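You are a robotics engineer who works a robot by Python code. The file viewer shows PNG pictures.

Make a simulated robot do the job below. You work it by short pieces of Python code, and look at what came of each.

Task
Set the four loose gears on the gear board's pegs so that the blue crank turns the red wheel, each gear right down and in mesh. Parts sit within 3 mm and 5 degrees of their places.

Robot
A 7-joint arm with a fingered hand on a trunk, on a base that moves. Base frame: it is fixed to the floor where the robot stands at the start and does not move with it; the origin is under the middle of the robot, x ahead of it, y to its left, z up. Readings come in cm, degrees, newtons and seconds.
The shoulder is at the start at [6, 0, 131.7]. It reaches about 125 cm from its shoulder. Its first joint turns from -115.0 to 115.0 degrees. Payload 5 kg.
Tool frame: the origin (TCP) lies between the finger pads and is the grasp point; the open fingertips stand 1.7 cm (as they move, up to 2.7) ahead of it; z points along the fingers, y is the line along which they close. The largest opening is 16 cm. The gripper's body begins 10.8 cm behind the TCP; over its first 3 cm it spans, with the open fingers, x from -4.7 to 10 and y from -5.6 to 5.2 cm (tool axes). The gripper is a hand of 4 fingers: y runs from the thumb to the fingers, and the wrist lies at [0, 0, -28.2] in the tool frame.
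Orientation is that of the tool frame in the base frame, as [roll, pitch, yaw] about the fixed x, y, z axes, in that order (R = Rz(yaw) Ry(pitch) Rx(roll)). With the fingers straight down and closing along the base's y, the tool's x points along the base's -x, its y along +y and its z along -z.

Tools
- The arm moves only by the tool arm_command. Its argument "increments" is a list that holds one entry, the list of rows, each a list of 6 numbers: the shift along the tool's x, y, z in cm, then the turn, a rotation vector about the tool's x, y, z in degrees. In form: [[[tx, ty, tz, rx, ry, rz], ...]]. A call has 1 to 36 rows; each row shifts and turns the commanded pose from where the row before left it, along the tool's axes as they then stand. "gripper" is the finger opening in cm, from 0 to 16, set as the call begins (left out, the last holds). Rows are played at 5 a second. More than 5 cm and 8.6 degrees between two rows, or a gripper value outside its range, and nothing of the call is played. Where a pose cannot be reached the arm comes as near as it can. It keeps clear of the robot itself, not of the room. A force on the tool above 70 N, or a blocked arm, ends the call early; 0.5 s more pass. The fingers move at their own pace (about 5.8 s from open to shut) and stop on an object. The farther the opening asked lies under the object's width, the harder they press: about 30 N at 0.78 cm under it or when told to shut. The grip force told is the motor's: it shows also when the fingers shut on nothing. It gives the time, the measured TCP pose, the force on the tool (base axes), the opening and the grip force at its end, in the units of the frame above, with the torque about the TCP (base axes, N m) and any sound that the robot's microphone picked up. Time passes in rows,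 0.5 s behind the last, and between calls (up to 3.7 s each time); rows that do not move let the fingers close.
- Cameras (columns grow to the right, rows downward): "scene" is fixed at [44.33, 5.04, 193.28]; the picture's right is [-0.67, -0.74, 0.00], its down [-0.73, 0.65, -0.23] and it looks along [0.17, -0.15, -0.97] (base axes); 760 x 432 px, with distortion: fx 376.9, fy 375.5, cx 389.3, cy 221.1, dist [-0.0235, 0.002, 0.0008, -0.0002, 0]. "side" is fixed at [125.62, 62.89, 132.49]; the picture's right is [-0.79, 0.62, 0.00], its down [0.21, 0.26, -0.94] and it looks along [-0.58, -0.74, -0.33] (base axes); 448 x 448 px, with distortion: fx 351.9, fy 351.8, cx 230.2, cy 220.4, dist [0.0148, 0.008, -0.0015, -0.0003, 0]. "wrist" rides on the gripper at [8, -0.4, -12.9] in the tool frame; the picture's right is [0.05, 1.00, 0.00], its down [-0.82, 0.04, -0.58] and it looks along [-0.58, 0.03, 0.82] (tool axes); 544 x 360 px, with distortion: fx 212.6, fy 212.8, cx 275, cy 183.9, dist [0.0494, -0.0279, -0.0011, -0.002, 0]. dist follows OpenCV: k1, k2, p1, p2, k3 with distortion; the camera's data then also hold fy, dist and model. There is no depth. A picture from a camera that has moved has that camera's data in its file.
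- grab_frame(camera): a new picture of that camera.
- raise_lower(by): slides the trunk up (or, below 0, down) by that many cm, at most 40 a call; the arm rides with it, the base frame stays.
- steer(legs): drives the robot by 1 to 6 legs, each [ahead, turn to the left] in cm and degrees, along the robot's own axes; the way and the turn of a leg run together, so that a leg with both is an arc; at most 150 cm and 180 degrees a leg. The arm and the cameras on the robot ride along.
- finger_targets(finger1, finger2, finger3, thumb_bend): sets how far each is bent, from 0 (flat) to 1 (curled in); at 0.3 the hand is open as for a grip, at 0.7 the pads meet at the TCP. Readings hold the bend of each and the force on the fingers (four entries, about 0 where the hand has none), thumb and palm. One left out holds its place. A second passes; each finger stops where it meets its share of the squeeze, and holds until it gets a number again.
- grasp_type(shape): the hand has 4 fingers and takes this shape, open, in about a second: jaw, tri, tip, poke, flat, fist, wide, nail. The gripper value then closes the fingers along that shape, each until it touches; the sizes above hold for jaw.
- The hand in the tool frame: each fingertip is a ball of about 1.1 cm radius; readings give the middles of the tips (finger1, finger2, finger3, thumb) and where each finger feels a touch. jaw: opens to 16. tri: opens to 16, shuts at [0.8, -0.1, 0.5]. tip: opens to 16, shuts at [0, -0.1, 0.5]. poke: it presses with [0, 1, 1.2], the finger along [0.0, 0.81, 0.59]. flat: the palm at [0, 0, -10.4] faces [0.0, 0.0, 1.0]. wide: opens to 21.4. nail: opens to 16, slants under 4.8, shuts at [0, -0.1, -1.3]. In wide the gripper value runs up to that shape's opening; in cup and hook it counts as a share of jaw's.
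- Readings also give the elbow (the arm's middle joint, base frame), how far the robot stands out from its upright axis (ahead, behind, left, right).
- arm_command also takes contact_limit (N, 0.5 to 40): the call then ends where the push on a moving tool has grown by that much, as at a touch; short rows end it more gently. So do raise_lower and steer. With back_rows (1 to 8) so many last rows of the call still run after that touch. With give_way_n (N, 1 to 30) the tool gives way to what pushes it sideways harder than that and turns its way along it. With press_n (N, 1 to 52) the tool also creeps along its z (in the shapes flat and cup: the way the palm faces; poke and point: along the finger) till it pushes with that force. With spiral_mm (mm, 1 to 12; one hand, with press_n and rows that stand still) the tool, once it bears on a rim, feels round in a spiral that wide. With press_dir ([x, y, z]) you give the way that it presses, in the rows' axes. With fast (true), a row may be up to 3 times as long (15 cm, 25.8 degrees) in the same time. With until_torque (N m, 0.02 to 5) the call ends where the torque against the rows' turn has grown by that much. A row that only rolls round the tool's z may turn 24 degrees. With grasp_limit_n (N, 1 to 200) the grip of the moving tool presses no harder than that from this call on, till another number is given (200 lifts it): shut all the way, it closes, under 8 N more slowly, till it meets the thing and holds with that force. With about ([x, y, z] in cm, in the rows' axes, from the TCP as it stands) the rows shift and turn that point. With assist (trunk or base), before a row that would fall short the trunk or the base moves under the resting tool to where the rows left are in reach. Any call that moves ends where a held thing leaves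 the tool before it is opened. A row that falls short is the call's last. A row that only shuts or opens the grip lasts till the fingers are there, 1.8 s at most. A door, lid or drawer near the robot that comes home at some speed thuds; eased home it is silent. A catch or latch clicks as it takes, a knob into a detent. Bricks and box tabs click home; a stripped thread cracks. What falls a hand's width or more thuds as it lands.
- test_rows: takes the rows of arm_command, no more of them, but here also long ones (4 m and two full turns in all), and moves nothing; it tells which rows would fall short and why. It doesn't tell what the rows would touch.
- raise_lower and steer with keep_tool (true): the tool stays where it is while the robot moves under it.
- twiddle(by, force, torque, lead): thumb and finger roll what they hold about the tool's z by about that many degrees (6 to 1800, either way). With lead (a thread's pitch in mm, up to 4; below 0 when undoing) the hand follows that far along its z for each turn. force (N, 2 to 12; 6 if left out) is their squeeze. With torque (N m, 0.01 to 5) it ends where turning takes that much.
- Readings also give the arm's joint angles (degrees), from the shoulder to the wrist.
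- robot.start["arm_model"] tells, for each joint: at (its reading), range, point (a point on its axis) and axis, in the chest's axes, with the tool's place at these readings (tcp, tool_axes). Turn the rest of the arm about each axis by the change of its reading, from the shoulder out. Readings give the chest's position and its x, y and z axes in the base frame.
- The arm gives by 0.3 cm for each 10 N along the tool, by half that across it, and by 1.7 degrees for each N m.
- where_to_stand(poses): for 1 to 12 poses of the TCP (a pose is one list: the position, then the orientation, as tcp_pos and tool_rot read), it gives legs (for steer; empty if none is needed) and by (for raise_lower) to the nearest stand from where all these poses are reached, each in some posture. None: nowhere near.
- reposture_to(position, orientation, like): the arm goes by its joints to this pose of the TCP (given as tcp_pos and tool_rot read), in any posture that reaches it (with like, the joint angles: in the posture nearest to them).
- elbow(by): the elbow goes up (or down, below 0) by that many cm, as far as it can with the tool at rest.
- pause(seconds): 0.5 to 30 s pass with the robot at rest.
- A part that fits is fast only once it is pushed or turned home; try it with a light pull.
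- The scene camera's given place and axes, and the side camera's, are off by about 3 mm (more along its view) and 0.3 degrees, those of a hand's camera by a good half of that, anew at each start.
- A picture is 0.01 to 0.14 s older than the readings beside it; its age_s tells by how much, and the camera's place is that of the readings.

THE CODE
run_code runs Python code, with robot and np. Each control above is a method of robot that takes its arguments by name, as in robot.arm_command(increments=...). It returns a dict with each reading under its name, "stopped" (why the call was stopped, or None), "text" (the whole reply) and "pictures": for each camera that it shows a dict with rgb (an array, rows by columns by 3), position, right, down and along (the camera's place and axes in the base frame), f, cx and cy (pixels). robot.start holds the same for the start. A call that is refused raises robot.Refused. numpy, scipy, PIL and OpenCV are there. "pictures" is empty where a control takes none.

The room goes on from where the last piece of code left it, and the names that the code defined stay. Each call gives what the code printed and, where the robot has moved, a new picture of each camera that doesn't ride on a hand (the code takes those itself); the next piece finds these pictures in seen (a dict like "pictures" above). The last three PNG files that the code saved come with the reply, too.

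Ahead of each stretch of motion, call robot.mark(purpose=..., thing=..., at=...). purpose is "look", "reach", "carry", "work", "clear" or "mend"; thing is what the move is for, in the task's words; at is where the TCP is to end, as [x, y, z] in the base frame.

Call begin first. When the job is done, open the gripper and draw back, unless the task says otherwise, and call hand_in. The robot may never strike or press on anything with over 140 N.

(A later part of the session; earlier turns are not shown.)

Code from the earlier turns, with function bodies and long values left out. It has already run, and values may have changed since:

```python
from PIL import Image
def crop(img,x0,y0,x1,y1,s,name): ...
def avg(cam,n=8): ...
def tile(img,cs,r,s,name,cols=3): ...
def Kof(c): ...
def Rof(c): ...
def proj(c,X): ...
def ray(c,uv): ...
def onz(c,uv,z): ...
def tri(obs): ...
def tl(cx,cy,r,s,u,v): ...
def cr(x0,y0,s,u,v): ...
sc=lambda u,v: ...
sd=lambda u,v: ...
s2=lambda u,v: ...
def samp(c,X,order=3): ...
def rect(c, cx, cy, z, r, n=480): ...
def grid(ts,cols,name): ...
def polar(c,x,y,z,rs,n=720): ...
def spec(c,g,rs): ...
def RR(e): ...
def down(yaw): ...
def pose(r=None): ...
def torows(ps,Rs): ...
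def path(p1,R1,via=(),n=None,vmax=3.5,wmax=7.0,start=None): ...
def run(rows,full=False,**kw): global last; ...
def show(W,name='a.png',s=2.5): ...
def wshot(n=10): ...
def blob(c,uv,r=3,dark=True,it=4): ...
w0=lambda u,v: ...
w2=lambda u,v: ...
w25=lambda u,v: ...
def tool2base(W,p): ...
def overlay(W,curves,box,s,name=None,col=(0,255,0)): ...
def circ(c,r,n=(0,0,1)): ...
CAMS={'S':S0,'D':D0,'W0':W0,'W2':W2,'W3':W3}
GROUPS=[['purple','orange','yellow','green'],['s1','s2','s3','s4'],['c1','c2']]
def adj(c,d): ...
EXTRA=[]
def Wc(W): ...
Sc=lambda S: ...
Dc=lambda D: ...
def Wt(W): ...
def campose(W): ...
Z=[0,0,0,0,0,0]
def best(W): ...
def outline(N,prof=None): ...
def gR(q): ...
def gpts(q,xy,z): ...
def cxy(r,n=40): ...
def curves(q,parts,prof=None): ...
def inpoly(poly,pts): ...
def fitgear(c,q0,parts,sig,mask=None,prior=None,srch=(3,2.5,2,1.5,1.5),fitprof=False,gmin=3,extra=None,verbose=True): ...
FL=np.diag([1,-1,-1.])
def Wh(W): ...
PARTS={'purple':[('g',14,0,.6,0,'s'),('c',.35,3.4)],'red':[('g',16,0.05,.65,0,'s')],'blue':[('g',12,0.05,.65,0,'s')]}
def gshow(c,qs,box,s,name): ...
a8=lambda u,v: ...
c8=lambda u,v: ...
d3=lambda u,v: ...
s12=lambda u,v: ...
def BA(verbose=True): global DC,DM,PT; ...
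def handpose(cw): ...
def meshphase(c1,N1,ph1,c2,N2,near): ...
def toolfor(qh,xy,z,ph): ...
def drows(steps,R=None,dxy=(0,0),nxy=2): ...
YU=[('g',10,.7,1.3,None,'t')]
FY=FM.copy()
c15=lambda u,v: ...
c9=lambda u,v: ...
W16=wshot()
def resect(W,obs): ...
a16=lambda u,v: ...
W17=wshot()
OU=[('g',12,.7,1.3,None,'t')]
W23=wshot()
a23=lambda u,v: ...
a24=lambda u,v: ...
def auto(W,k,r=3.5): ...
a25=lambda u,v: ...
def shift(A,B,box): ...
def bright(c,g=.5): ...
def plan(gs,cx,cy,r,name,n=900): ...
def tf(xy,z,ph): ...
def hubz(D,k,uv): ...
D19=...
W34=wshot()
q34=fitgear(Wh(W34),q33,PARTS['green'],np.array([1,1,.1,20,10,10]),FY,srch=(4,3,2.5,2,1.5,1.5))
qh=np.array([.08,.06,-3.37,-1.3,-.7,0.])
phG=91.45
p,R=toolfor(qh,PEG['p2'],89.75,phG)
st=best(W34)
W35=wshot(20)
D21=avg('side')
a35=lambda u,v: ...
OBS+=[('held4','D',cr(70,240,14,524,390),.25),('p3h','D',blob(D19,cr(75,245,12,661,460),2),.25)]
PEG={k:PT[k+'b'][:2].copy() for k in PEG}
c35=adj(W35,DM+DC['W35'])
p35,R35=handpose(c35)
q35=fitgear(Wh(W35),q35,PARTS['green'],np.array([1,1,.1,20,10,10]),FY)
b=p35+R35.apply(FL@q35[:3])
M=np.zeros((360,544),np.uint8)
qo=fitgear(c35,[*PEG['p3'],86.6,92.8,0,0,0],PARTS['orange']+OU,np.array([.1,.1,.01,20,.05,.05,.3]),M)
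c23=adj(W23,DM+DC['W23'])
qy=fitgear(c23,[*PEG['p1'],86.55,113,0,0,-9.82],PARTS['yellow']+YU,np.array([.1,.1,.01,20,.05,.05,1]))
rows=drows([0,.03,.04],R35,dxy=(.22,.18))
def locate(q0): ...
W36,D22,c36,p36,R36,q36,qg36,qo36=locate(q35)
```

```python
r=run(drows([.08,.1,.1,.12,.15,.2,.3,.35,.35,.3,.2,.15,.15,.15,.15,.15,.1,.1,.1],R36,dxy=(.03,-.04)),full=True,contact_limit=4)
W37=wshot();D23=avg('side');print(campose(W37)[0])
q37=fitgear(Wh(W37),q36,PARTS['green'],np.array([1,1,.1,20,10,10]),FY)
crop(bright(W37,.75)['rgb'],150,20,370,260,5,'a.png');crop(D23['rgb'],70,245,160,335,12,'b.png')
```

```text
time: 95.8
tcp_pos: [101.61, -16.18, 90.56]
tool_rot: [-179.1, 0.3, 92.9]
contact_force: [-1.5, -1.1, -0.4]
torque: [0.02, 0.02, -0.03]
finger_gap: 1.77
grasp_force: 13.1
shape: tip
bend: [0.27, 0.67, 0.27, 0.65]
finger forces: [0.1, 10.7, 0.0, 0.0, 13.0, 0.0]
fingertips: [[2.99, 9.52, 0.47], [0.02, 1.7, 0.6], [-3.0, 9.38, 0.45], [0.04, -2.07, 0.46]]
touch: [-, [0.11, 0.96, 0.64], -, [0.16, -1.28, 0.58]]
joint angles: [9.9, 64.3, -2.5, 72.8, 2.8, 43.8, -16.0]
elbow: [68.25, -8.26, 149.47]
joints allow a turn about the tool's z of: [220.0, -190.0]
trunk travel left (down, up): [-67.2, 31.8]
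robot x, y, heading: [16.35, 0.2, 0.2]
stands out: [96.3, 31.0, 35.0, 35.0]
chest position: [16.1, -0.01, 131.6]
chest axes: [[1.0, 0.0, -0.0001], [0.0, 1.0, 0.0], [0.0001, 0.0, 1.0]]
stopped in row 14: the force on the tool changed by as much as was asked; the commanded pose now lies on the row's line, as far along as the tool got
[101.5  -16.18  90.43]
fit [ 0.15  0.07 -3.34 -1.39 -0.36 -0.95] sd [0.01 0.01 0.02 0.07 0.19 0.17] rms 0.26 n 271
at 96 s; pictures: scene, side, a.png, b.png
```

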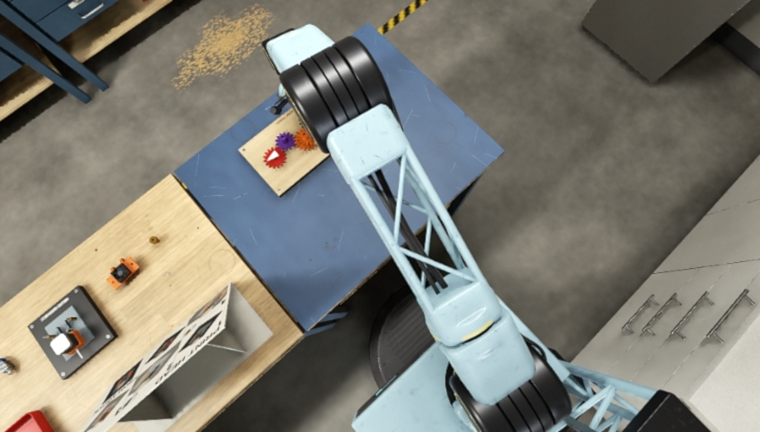

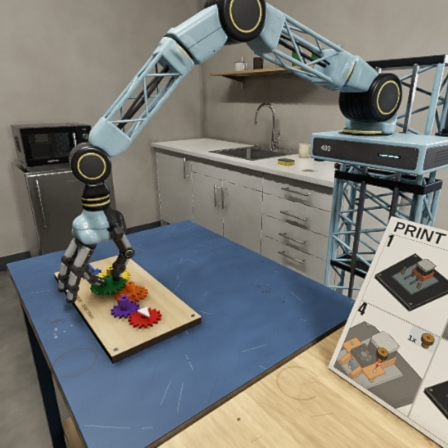

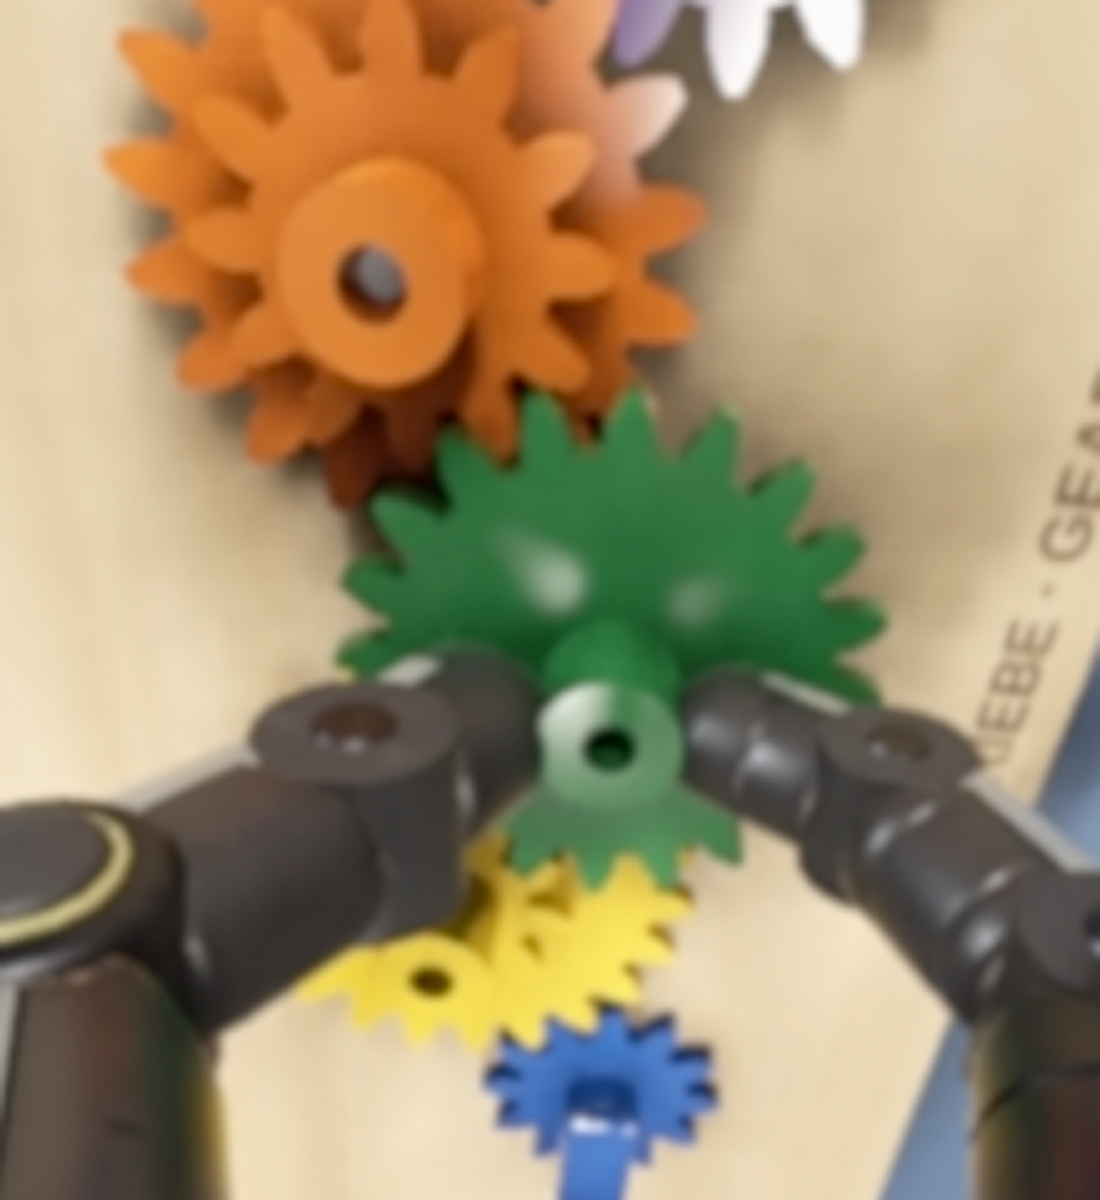

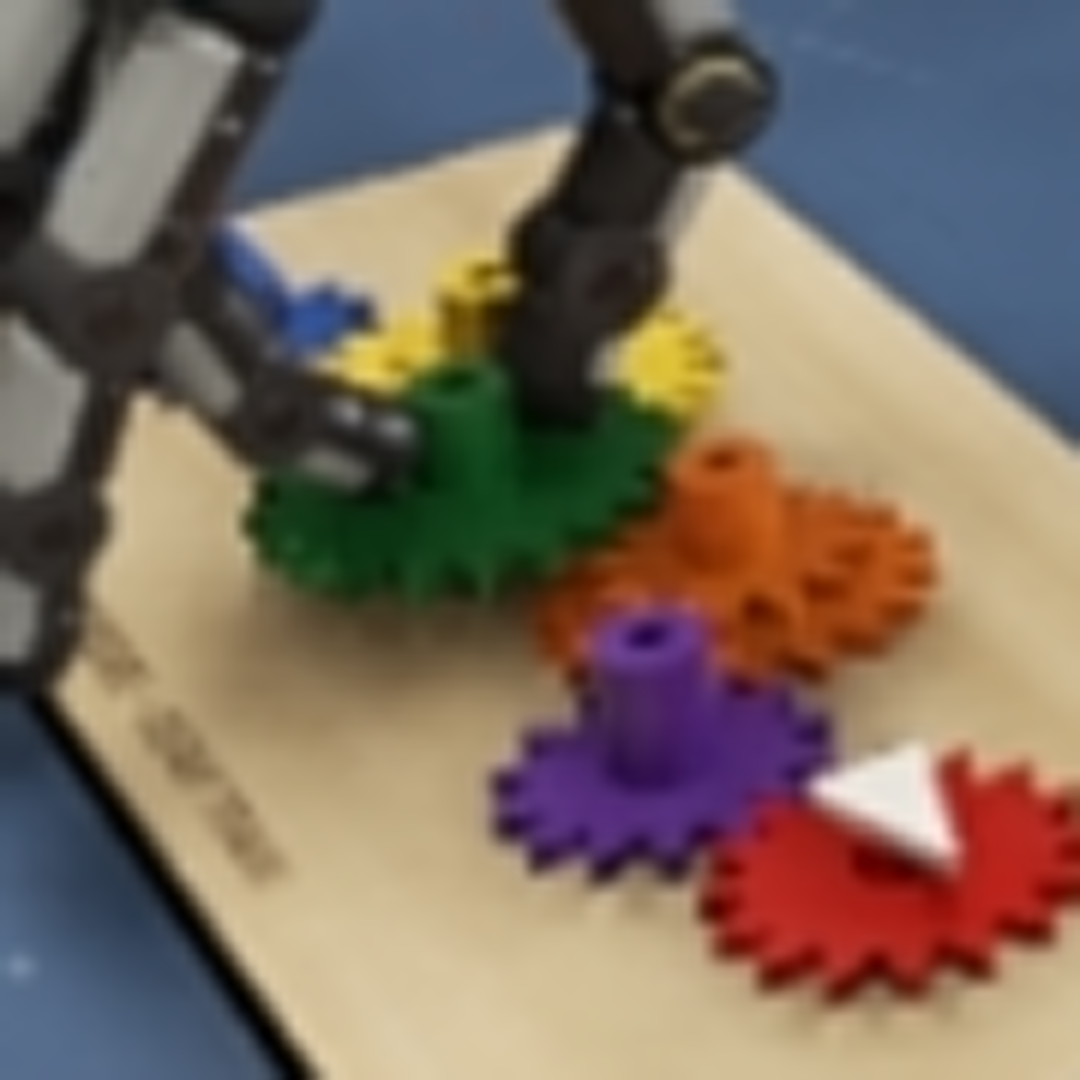

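```python
M=np.zeros((360,544),np.uint8);M[:92,:]=1;M[:112,:228]=1
W37,D23,c37,p37,R37,q37,qg,qo=locate(q37)
MY=np.zeros((360,544),np.uint8);MY[199:226,248:300]=1;MY[213:232,212:250]=1
qy=fitgear(c37,[*PEG['p1'],86.55,113,0,0,-9.82],PARTS['yellow']+YU,np.array([.1,.1,.01,20,.05,.05,.1]),MY)
print(meshphase(qy[:2],10,qy[3]-9.82,qg[:2],20,92),meshphase(qo[:2],12,qo[3],qg[:2],20,92),np.linalg.norm(qy[:2]-qg[:2]),np.linalg.norm(qo[:2]-qg[:2]))
cb=bright(c37,.55)
def two(box,s,A,B): return ((overlay(cb,A,box,s,col=(255,0,0)).astype(int)+overlay(cb,B,box,s,col=(0,0,255)))//2).astype(np.uint8)
Image.fromarray(two((220,80,295,135),16,[curves(qo,OU)[0][0]],[curves(qg,PARTS['green'])[1][0]])).save('a.png')
Image.fromarray(two((220,170,295,235),16,[curves(qy,YU)[0][0]],[curves(qg,PARTS['green'])[1][0]])).save('c.png')
plan([(*qy[:2],10,qy[3]-9.82),(*qo[:2],12,qo[3]),(*qg[:2],20,qg[3])],100.,-16,6,'b.png',1200)
```

```text
resect [ 0.05  0.01 -0.12  0.01 -0.04  0.01] res [-0.01  0.16 -0.05  0.1   0.02 -0.01  0.04 -0.09  0.05 -0.09] tcp [101.56 -16.12  90.54] [-179.     0.2   93.1]
fit [ 0.15  0.07 -3.34 -1.38 -0.35 -1.  ] sd [0.01 0.01 0.02 0.07 0.19 0.17] rms 0.25 n 267 
fit [101.42 -15.99  87.2   91.71   0.72   0.68] sd [0.01 0.01 0.02 0.07 0.17 0.19] rms 0.26 n 270 
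fit [101.36 -15.99  87.06  90.66   2.19   1.34] sd [0.03 0.02 0.02 0.58 0.36 0.47] rms 0.13 n 280 
fit [ 98.2  -10.46  86.85  92.39  -0.     0.15  -0.06] sd [0.   0.   0.01 0.04 0.05 0.1  0.07] rms 0.48 n 476 
green [101.42 -15.99  87.2   91.71   0.72   0.68] orange [ 98.2  -10.46  86.85  92.39  -0.     0.15  -0.06] peg [101.44 -16.01]
fit [ 98.9  -21.55  86.56 112.65  -0.31  -0.03  -9.84] sd [0.01 0.01 0.01 0.14 0.15 0.05 0.1 ] rms 0.26 n 230 
91.9562686550957 91.9175299703765 6.111120884839534 6.401334242097966
at 96 s; pictures: a.png, c.png, b.png
```

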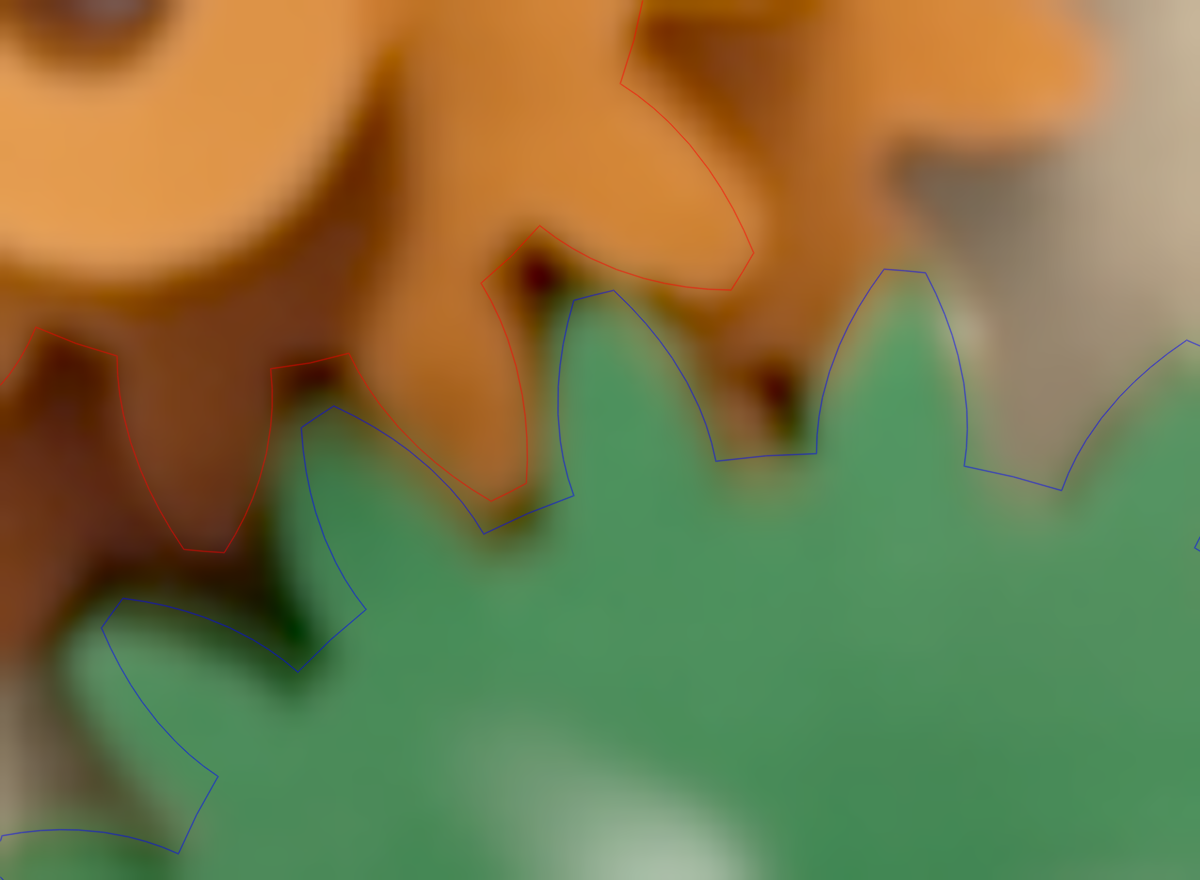

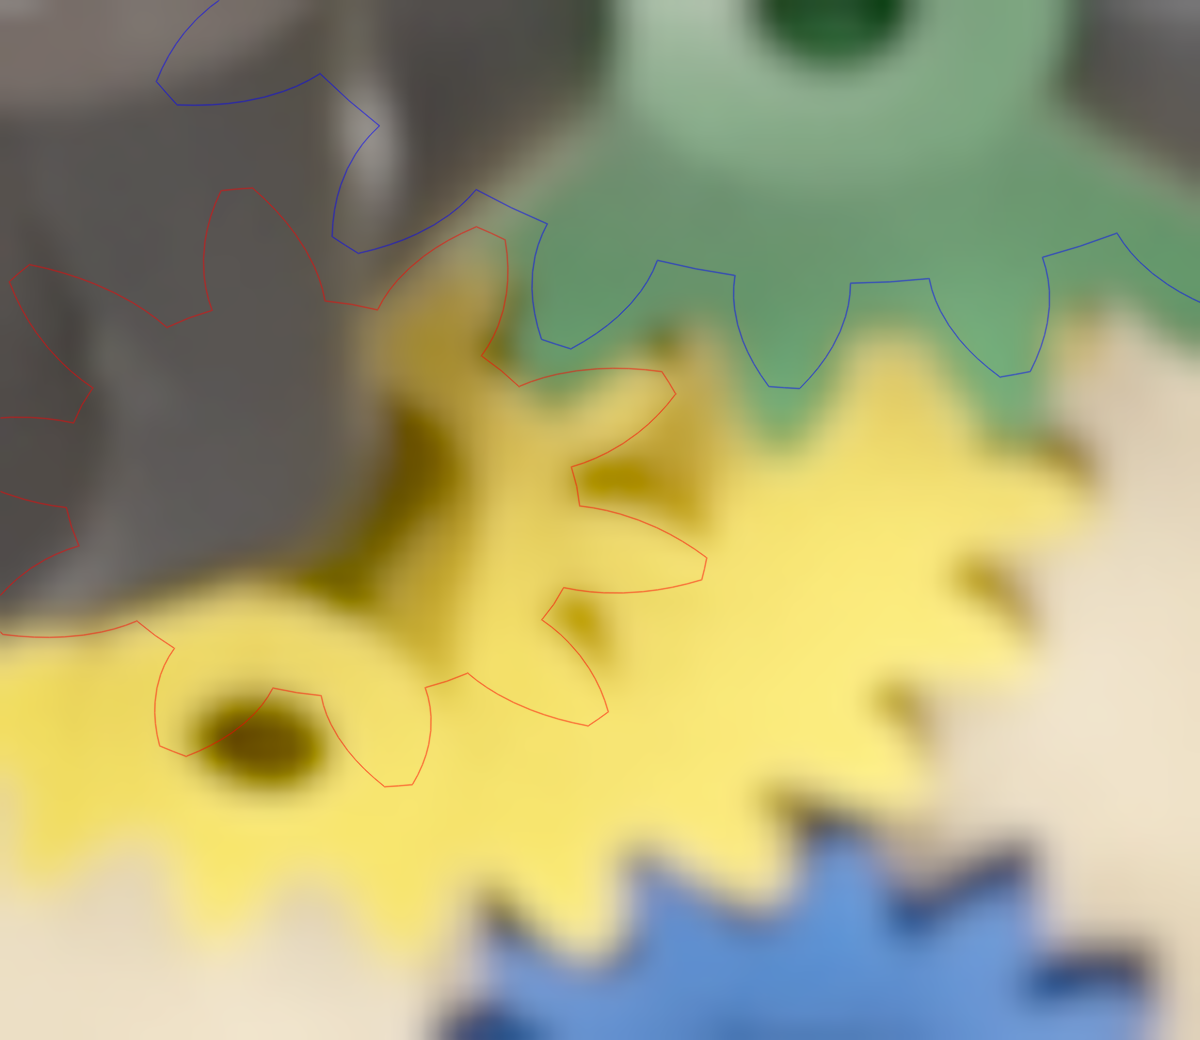

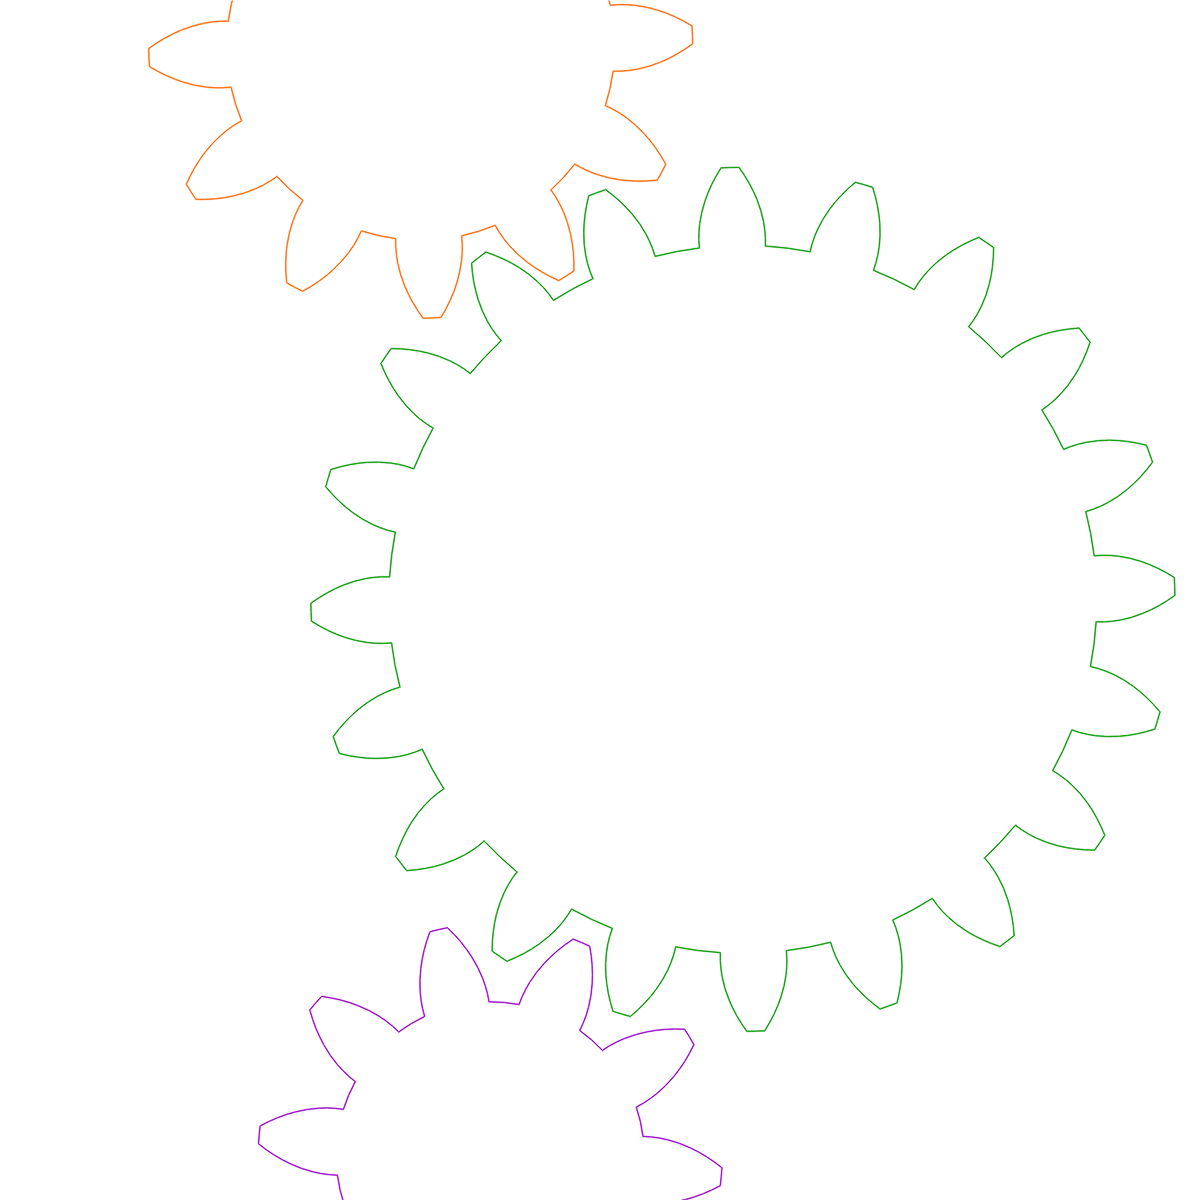

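```python
robot.mark(purpose='work',thing='green gear',at=[101.55,-16.2,90.0])
p,R=toolfor(q37+[0,0,0,0,.2,-.3],qg[:2]+[.05,-.13],qg[2]+.1,91.8);print(p-p37,R.as_euler('xyz',degrees=True))
rows=path(p,R,via=[p37+[0,0,.13]],n=3,start=(p37,R37))+drows([.05,.1,.12,.15,.15,.15,.1,.1,.1,.1],R)
r=run(rows,full=True,contact_limit=6)
W38=wshot();D24=avg('side');print(campose(W38)[0])
q38=fitgear(Wh(W38),q37,PARTS['green'],np.array([1,1,.1,20,10,10]),FY)
crop(bright(W38,.75)['rgb'],150,20,370,260,5,'a.png');crop(D24['rgb'],70,245,160,335,12,'b.png')
```

```text
[-0.   -0.07  0.11] [-179.85    1.3    93.18]
time: 97.9
tcp_pos: [101.49, -16.28, 90.55]
tool_rot: [-179.8, 1.0, 93.0]
contact_force: [-1.1, 0.8, 1.3]
torque: [-0.03, 0.06, 0.0]
finger_gap: 1.68
grasp_force: 17.8
shape: tip
bend: [0.27, 0.67, 0.27, 0.65]
finger forces: [0.0, 14.5, 0.1, 0.1, 18.3, 0.0]
fingertips: [[3.0, 9.44, 0.53], [0.02, 1.7, 0.6], [-3.0, 9.38, 0.45], [-0.01, -2.12, 0.31]]
touch: [-, [0.3, 0.96, 0.7], -, [0.14, -1.33, 0.57]]
joint angles: [9.4, 63.8, -3.0, 73.8, 2.5, 42.2, -15.6]
elbow: [67.99, -7.57, 149.57]
joints allow a turn about the tool's z of: [220.0, -190.0]
trunk travel left (down, up): [-67.2, 31.8]
robot x, y, heading: [16.35, 0.2, 0.2]
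stands out: [96.3, 31.0, 35.0, 35.0]
chest position: [16.1, -0.01, 131.61]
chest axes: [[1.0, 0.0, -0.0001], [0.0, 1.0, 0.0], [0.0001, 0.0, 1.0]]
stopped in row 8: the force on the tool changed by as much as was asked; the commanded pose now lies on the row's line, as far along as the tool got
[101.51 -16.2   90.52]
fit [ 0.23  0.1  -3.32 -0.28  0.42 -0.19] sd [0.01 0.01 0.02 0.07 0.19 0.19] rms 0.26 n 264
at 98 s; pictures: scene, side, a.png, b.png
```

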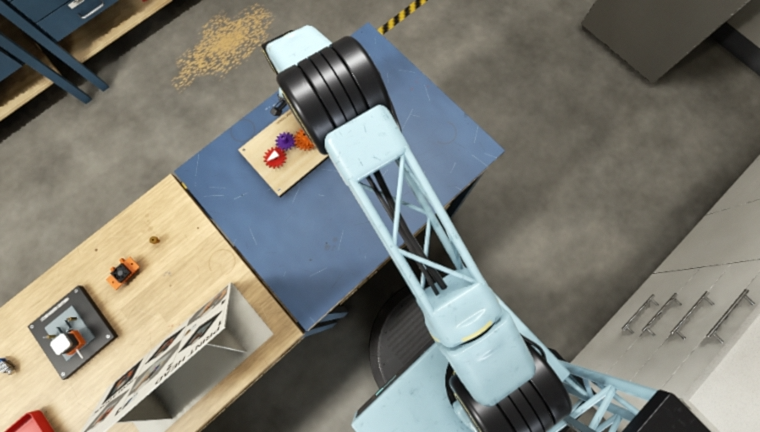

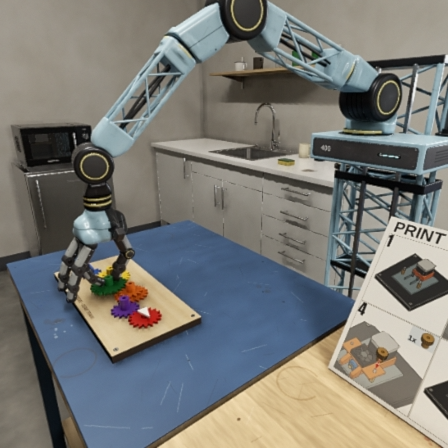

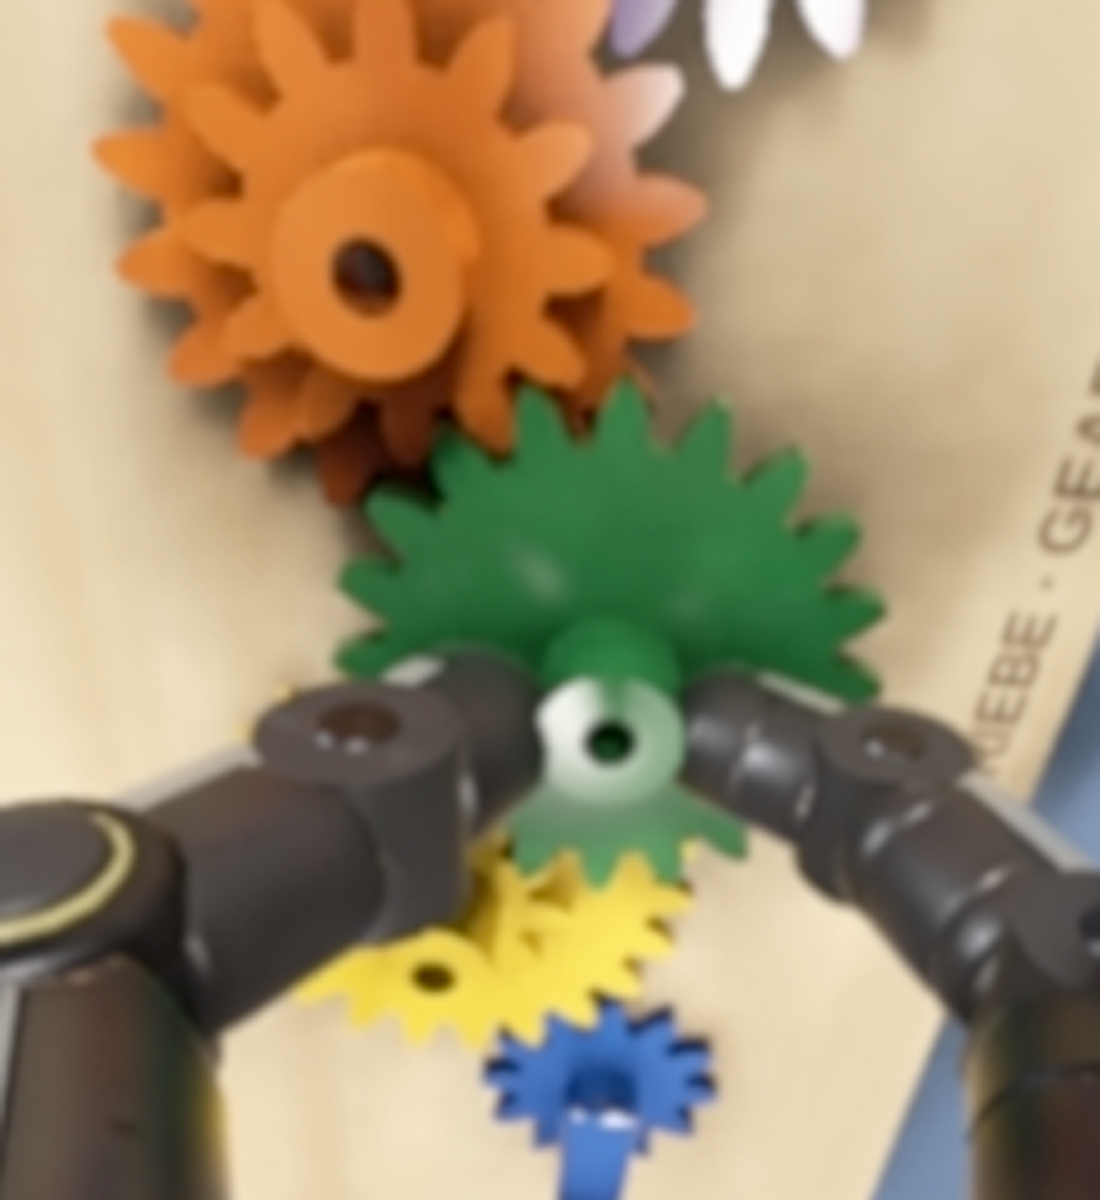

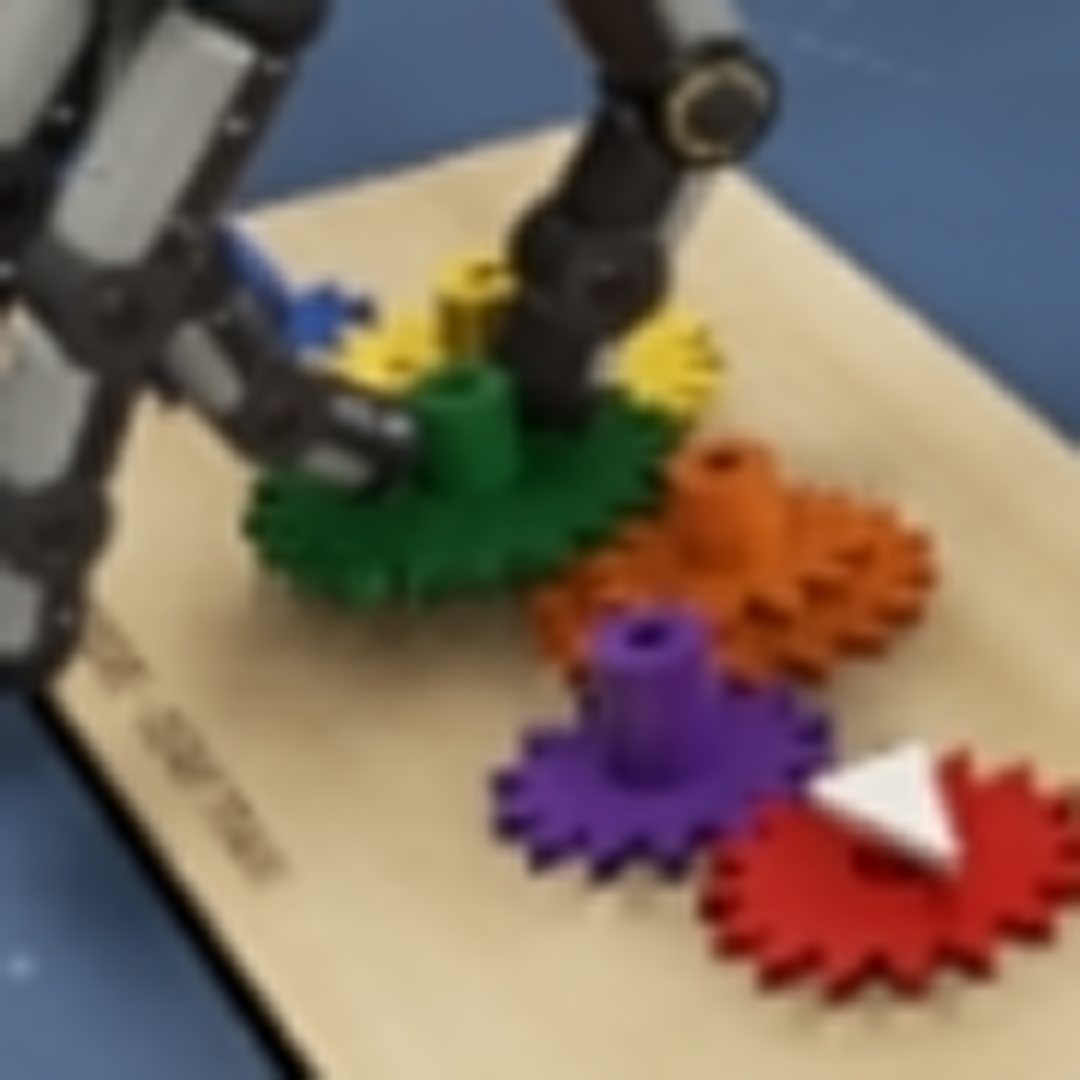

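```python
def meshes(q0):
    W,D,c,p,R,q,qg,qo=locate(q0)
    qy=fitgear(c,[*PEG['p1'],86.55,113,0,0,-9.82],PARTS['yellow']+YU,np.array([.1,.1,.01,20,.05,.05,.1]),MY)
    print('green',round(qg[3],2),'for yellow',meshphase(qy[:2],10,qy[3]-9.82,qg[:2],20,92),'for orange',meshphase(qo[:2],12,qo[3],qg[:2],20,92),np.linalg.norm(qy[:2]-qg[:2]),np.linalg.norm(qo[:2]-qg[:2]))
    return W,D,c,p,R,q,qg,qo,qy
W38,D24,c38,p38,R38,q38,qg,qo,qy=meshes(q38)
cb=bright(c38,.55)
Image.fromarray(two((220,80,295,135),16,[curves(qo,OU)[0][0]],[curves(qg,PARTS['green'])[1][0]])).save('a.png')
Image.fromarray(two((220,170,295,235),16,[curves(qy,YU)[0][0]],[curves(qg,PARTS['green'])[1][0]])).save('c.png')
print(hubz(D24,'p2',blob(D24,cr(70,245,12,460,384),2)),hubz(D23,'p2',blob(D23,cr(70,245,12,460,384),2)))
```

```text
resect [ 0.02 -0.03  0.01  0.01 -0.03  0.05] res [ 0.19  0.04 -0.04  0.13 -0.04  0.02 -0.01 -0.11  0.02 -0.1 ] tcp [101.53 -16.18  90.5 ] [-179.86    1.     93.08]
fit [ 0.22  0.1  -3.33 -0.26  0.41 -0.17] sd [0.01 0.01 0.02 0.07 0.19 0.19] rms 0.26 n 263 
fit [101.41 -16.02  87.16  92.82  -0.86   0.5 ] sd [0.01 0.01 0.02 0.07 0.19 0.19] rms 0.26 n 263 
fit [101.37 -16.02  87.04  91.94   0.06   1.96] sd [0.03 0.02 0.02 0.6  0.41 0.51] rms 0.14 n 256 
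fit [ 98.19 -10.45  86.82  92.28  -0.07   0.    -0.03] sd [0.   0.   0.01 0.04 0.07 0.05 0.07] rms 0.45 n 470 
green [101.41 -16.02  87.16  92.82  -0.86   0.5 ] orange [ 98.19 -10.45  86.82  92.28  -0.07   0.    -0.03] peg [101.44 -16.01]
fit [ 98.9  -21.57  86.55 112.85  -1.47  -0.01  -9.81] sd [0.01 0.01 0.01 0.14 0.16 0.05 0.1 ] rms 0.54 n 227 
green 92.82 for yellow 91.9444096503075 for orange 91.715414790286 6.086998269835207 6.434638407057618
(np.float64(90.37), np.float64(0.04)) (np.float64(90.45), np.float64(0.11))
at 98 s; pictures: a.png, c.png
```

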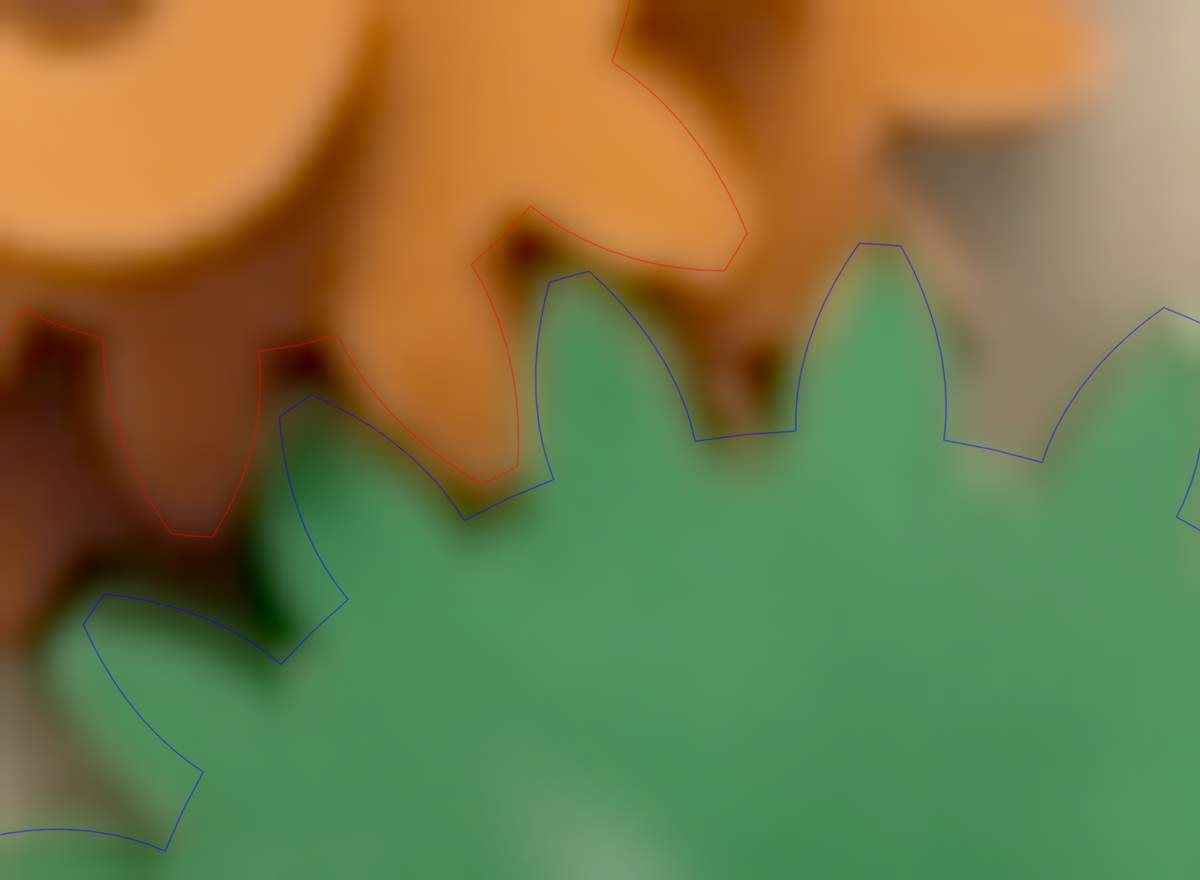

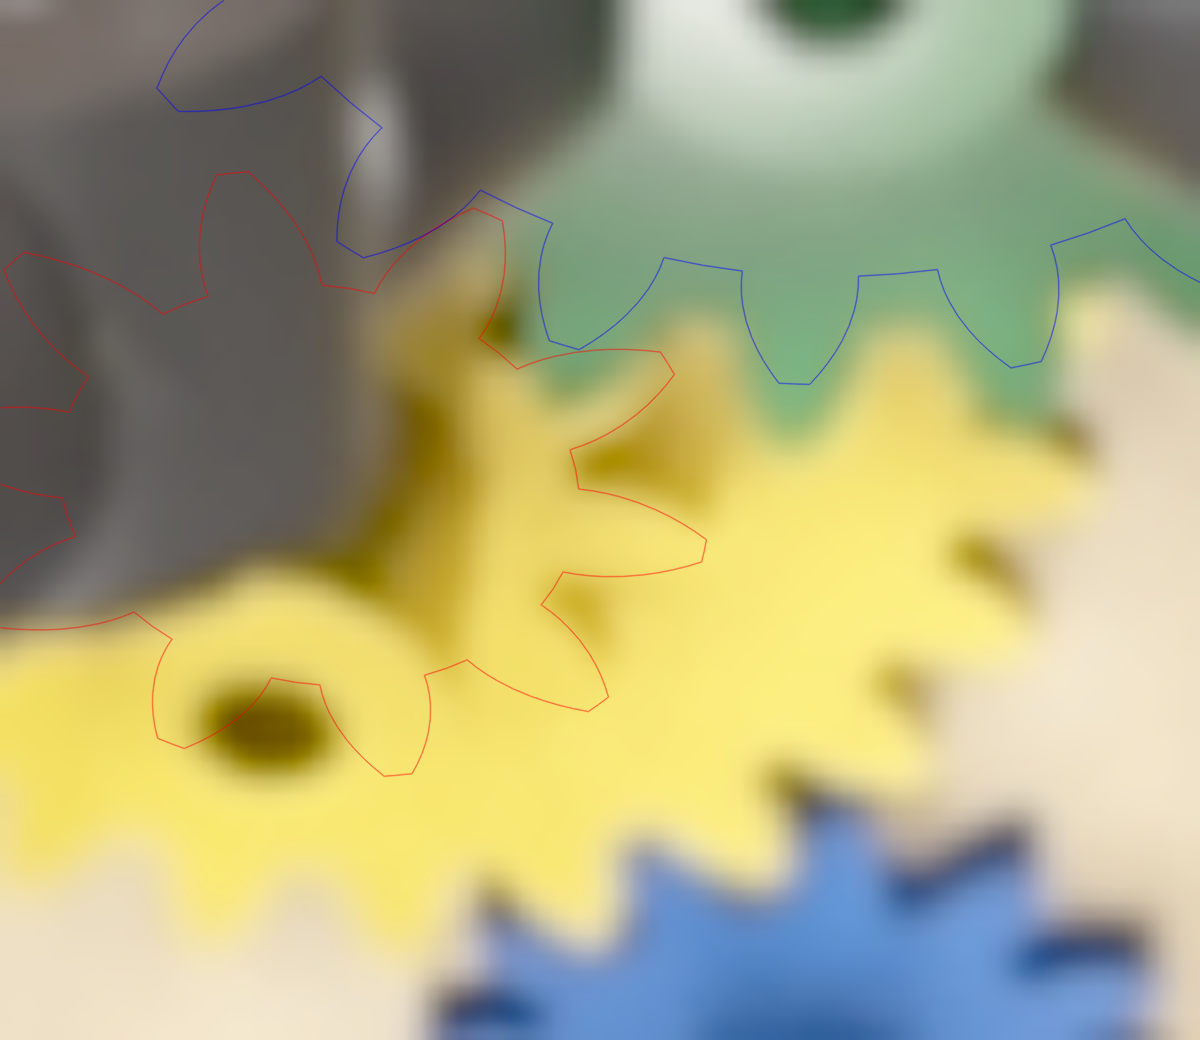

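```python
rows=[[0,0,0,0,0,.35] for i in range(9)]+[Z]*4
rows[0][0]=.03
r=run(rows,full=True,press_n=2.5)
W39,D25,c39,p39,R39,q39,qg,qo,qy=meshes(q38)
crop(bright(W39,.75)['rgb'],150,20,370,260,5,'a.png');crop(D25['rgb'],70,245,160,335,12,'b.png')
```

```text
time: 101.0
tcp_pos: [101.55, -16.27, 90.37]
tool_rot: [-179.8, 1.2, 90.2]
contact_force: [-1.9, -0.7, 0.6]
mean force: [-2.52, -0.78, 0.21]
torque: [0.0, 0.01, 0.01]
finger_gap: 1.63
grasp_force: 8.1
shape: tip
bend: [0.28, 0.67, 0.27, 0.65]
finger forces: [0.1, 6.1, 0.1, 0.0, 8.8, 0.0]
fingertips: [[3.01, 9.24, 0.49], [0.02, 1.7, 0.6], [-2.98, 9.38, 0.54], [0.06, -2.19, 0.4]]
touch: [-, [0.28, 0.9, 0.53], -, [0.35, -1.27, 0.61]]
joint angles: [9.0, 64.1, -3.7, 73.6, 3.3, 42.4, -13.1]
elbow: [68.14, -7.46, 149.47]
joints allow a turn about the tool's z of: [220.0, -190.0]
trunk travel left (down, up): [-67.2, 31.8]
robot x, y, heading: [16.35, 0.2, 0.2]
stands out: [96.1, 31.0, 35.0, 35.0]
chest position: [16.11, -0.01, 131.61]
chest axes: [[1.0, 0.0001, -0.0001], [-0.0001, 1.0, 0.0], [0.0001, 0.0, 1.0]]
resect [-0.08 -0.01  0.03  0.03  0.02  0.04] res [ 0.04  0.12 -0.02  0.11 -0.05 -0.02 -0.09 -0.01  0.05 -0.16] tcp [101.58 -16.19  90.29] [-179.84    1.22   90.18]
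fit [ 0.23  0.15 -3.4   0.51  0.92 -0.62] sd [0.01 0.01 0.02 0.07 0.19 0.2 ] rms 0.26 n 256 
fit [101.42 -16.03  86.89  90.68  -0.61   1.07] sd [0.01 0.01 0.02 0.08 0.2  0.19] rms 0.26 n 256 
fit [101.39 -16.03  86.85  90.35   0.44   2.17] sd [0.03 0.02 0.02 0.58 0.41 0.5 ] rms 0.13 n 239 
fit [ 98.23 -10.44  86.75  93.29  -0.13   0.01  -0.09] sd [0.   0.   0.01 0.04 0.1  0.05 0.07] rms 0.42 n 469 
green [101.42 -16.03  86.89  90.68  -0.61   1.07] orange [ 98.23 -10.44  86.75  93.29  -0.13   0.01  -0.09] peg [101.44 -16.01]
fit [ 98.92 -21.52  86.55 112.98  -0.2   -0.05  -9.86] sd [0.01 0.01 0.01 0.13 0.14 0.06 0.1 ] rms 0.27 n 235 
green 90.68 for yellow 91.79011840764292 for orange 90.53910174664877 6.034649888126017 6.436189555777824
at 101 s; pictures: scene, side, a.png, b.png
```

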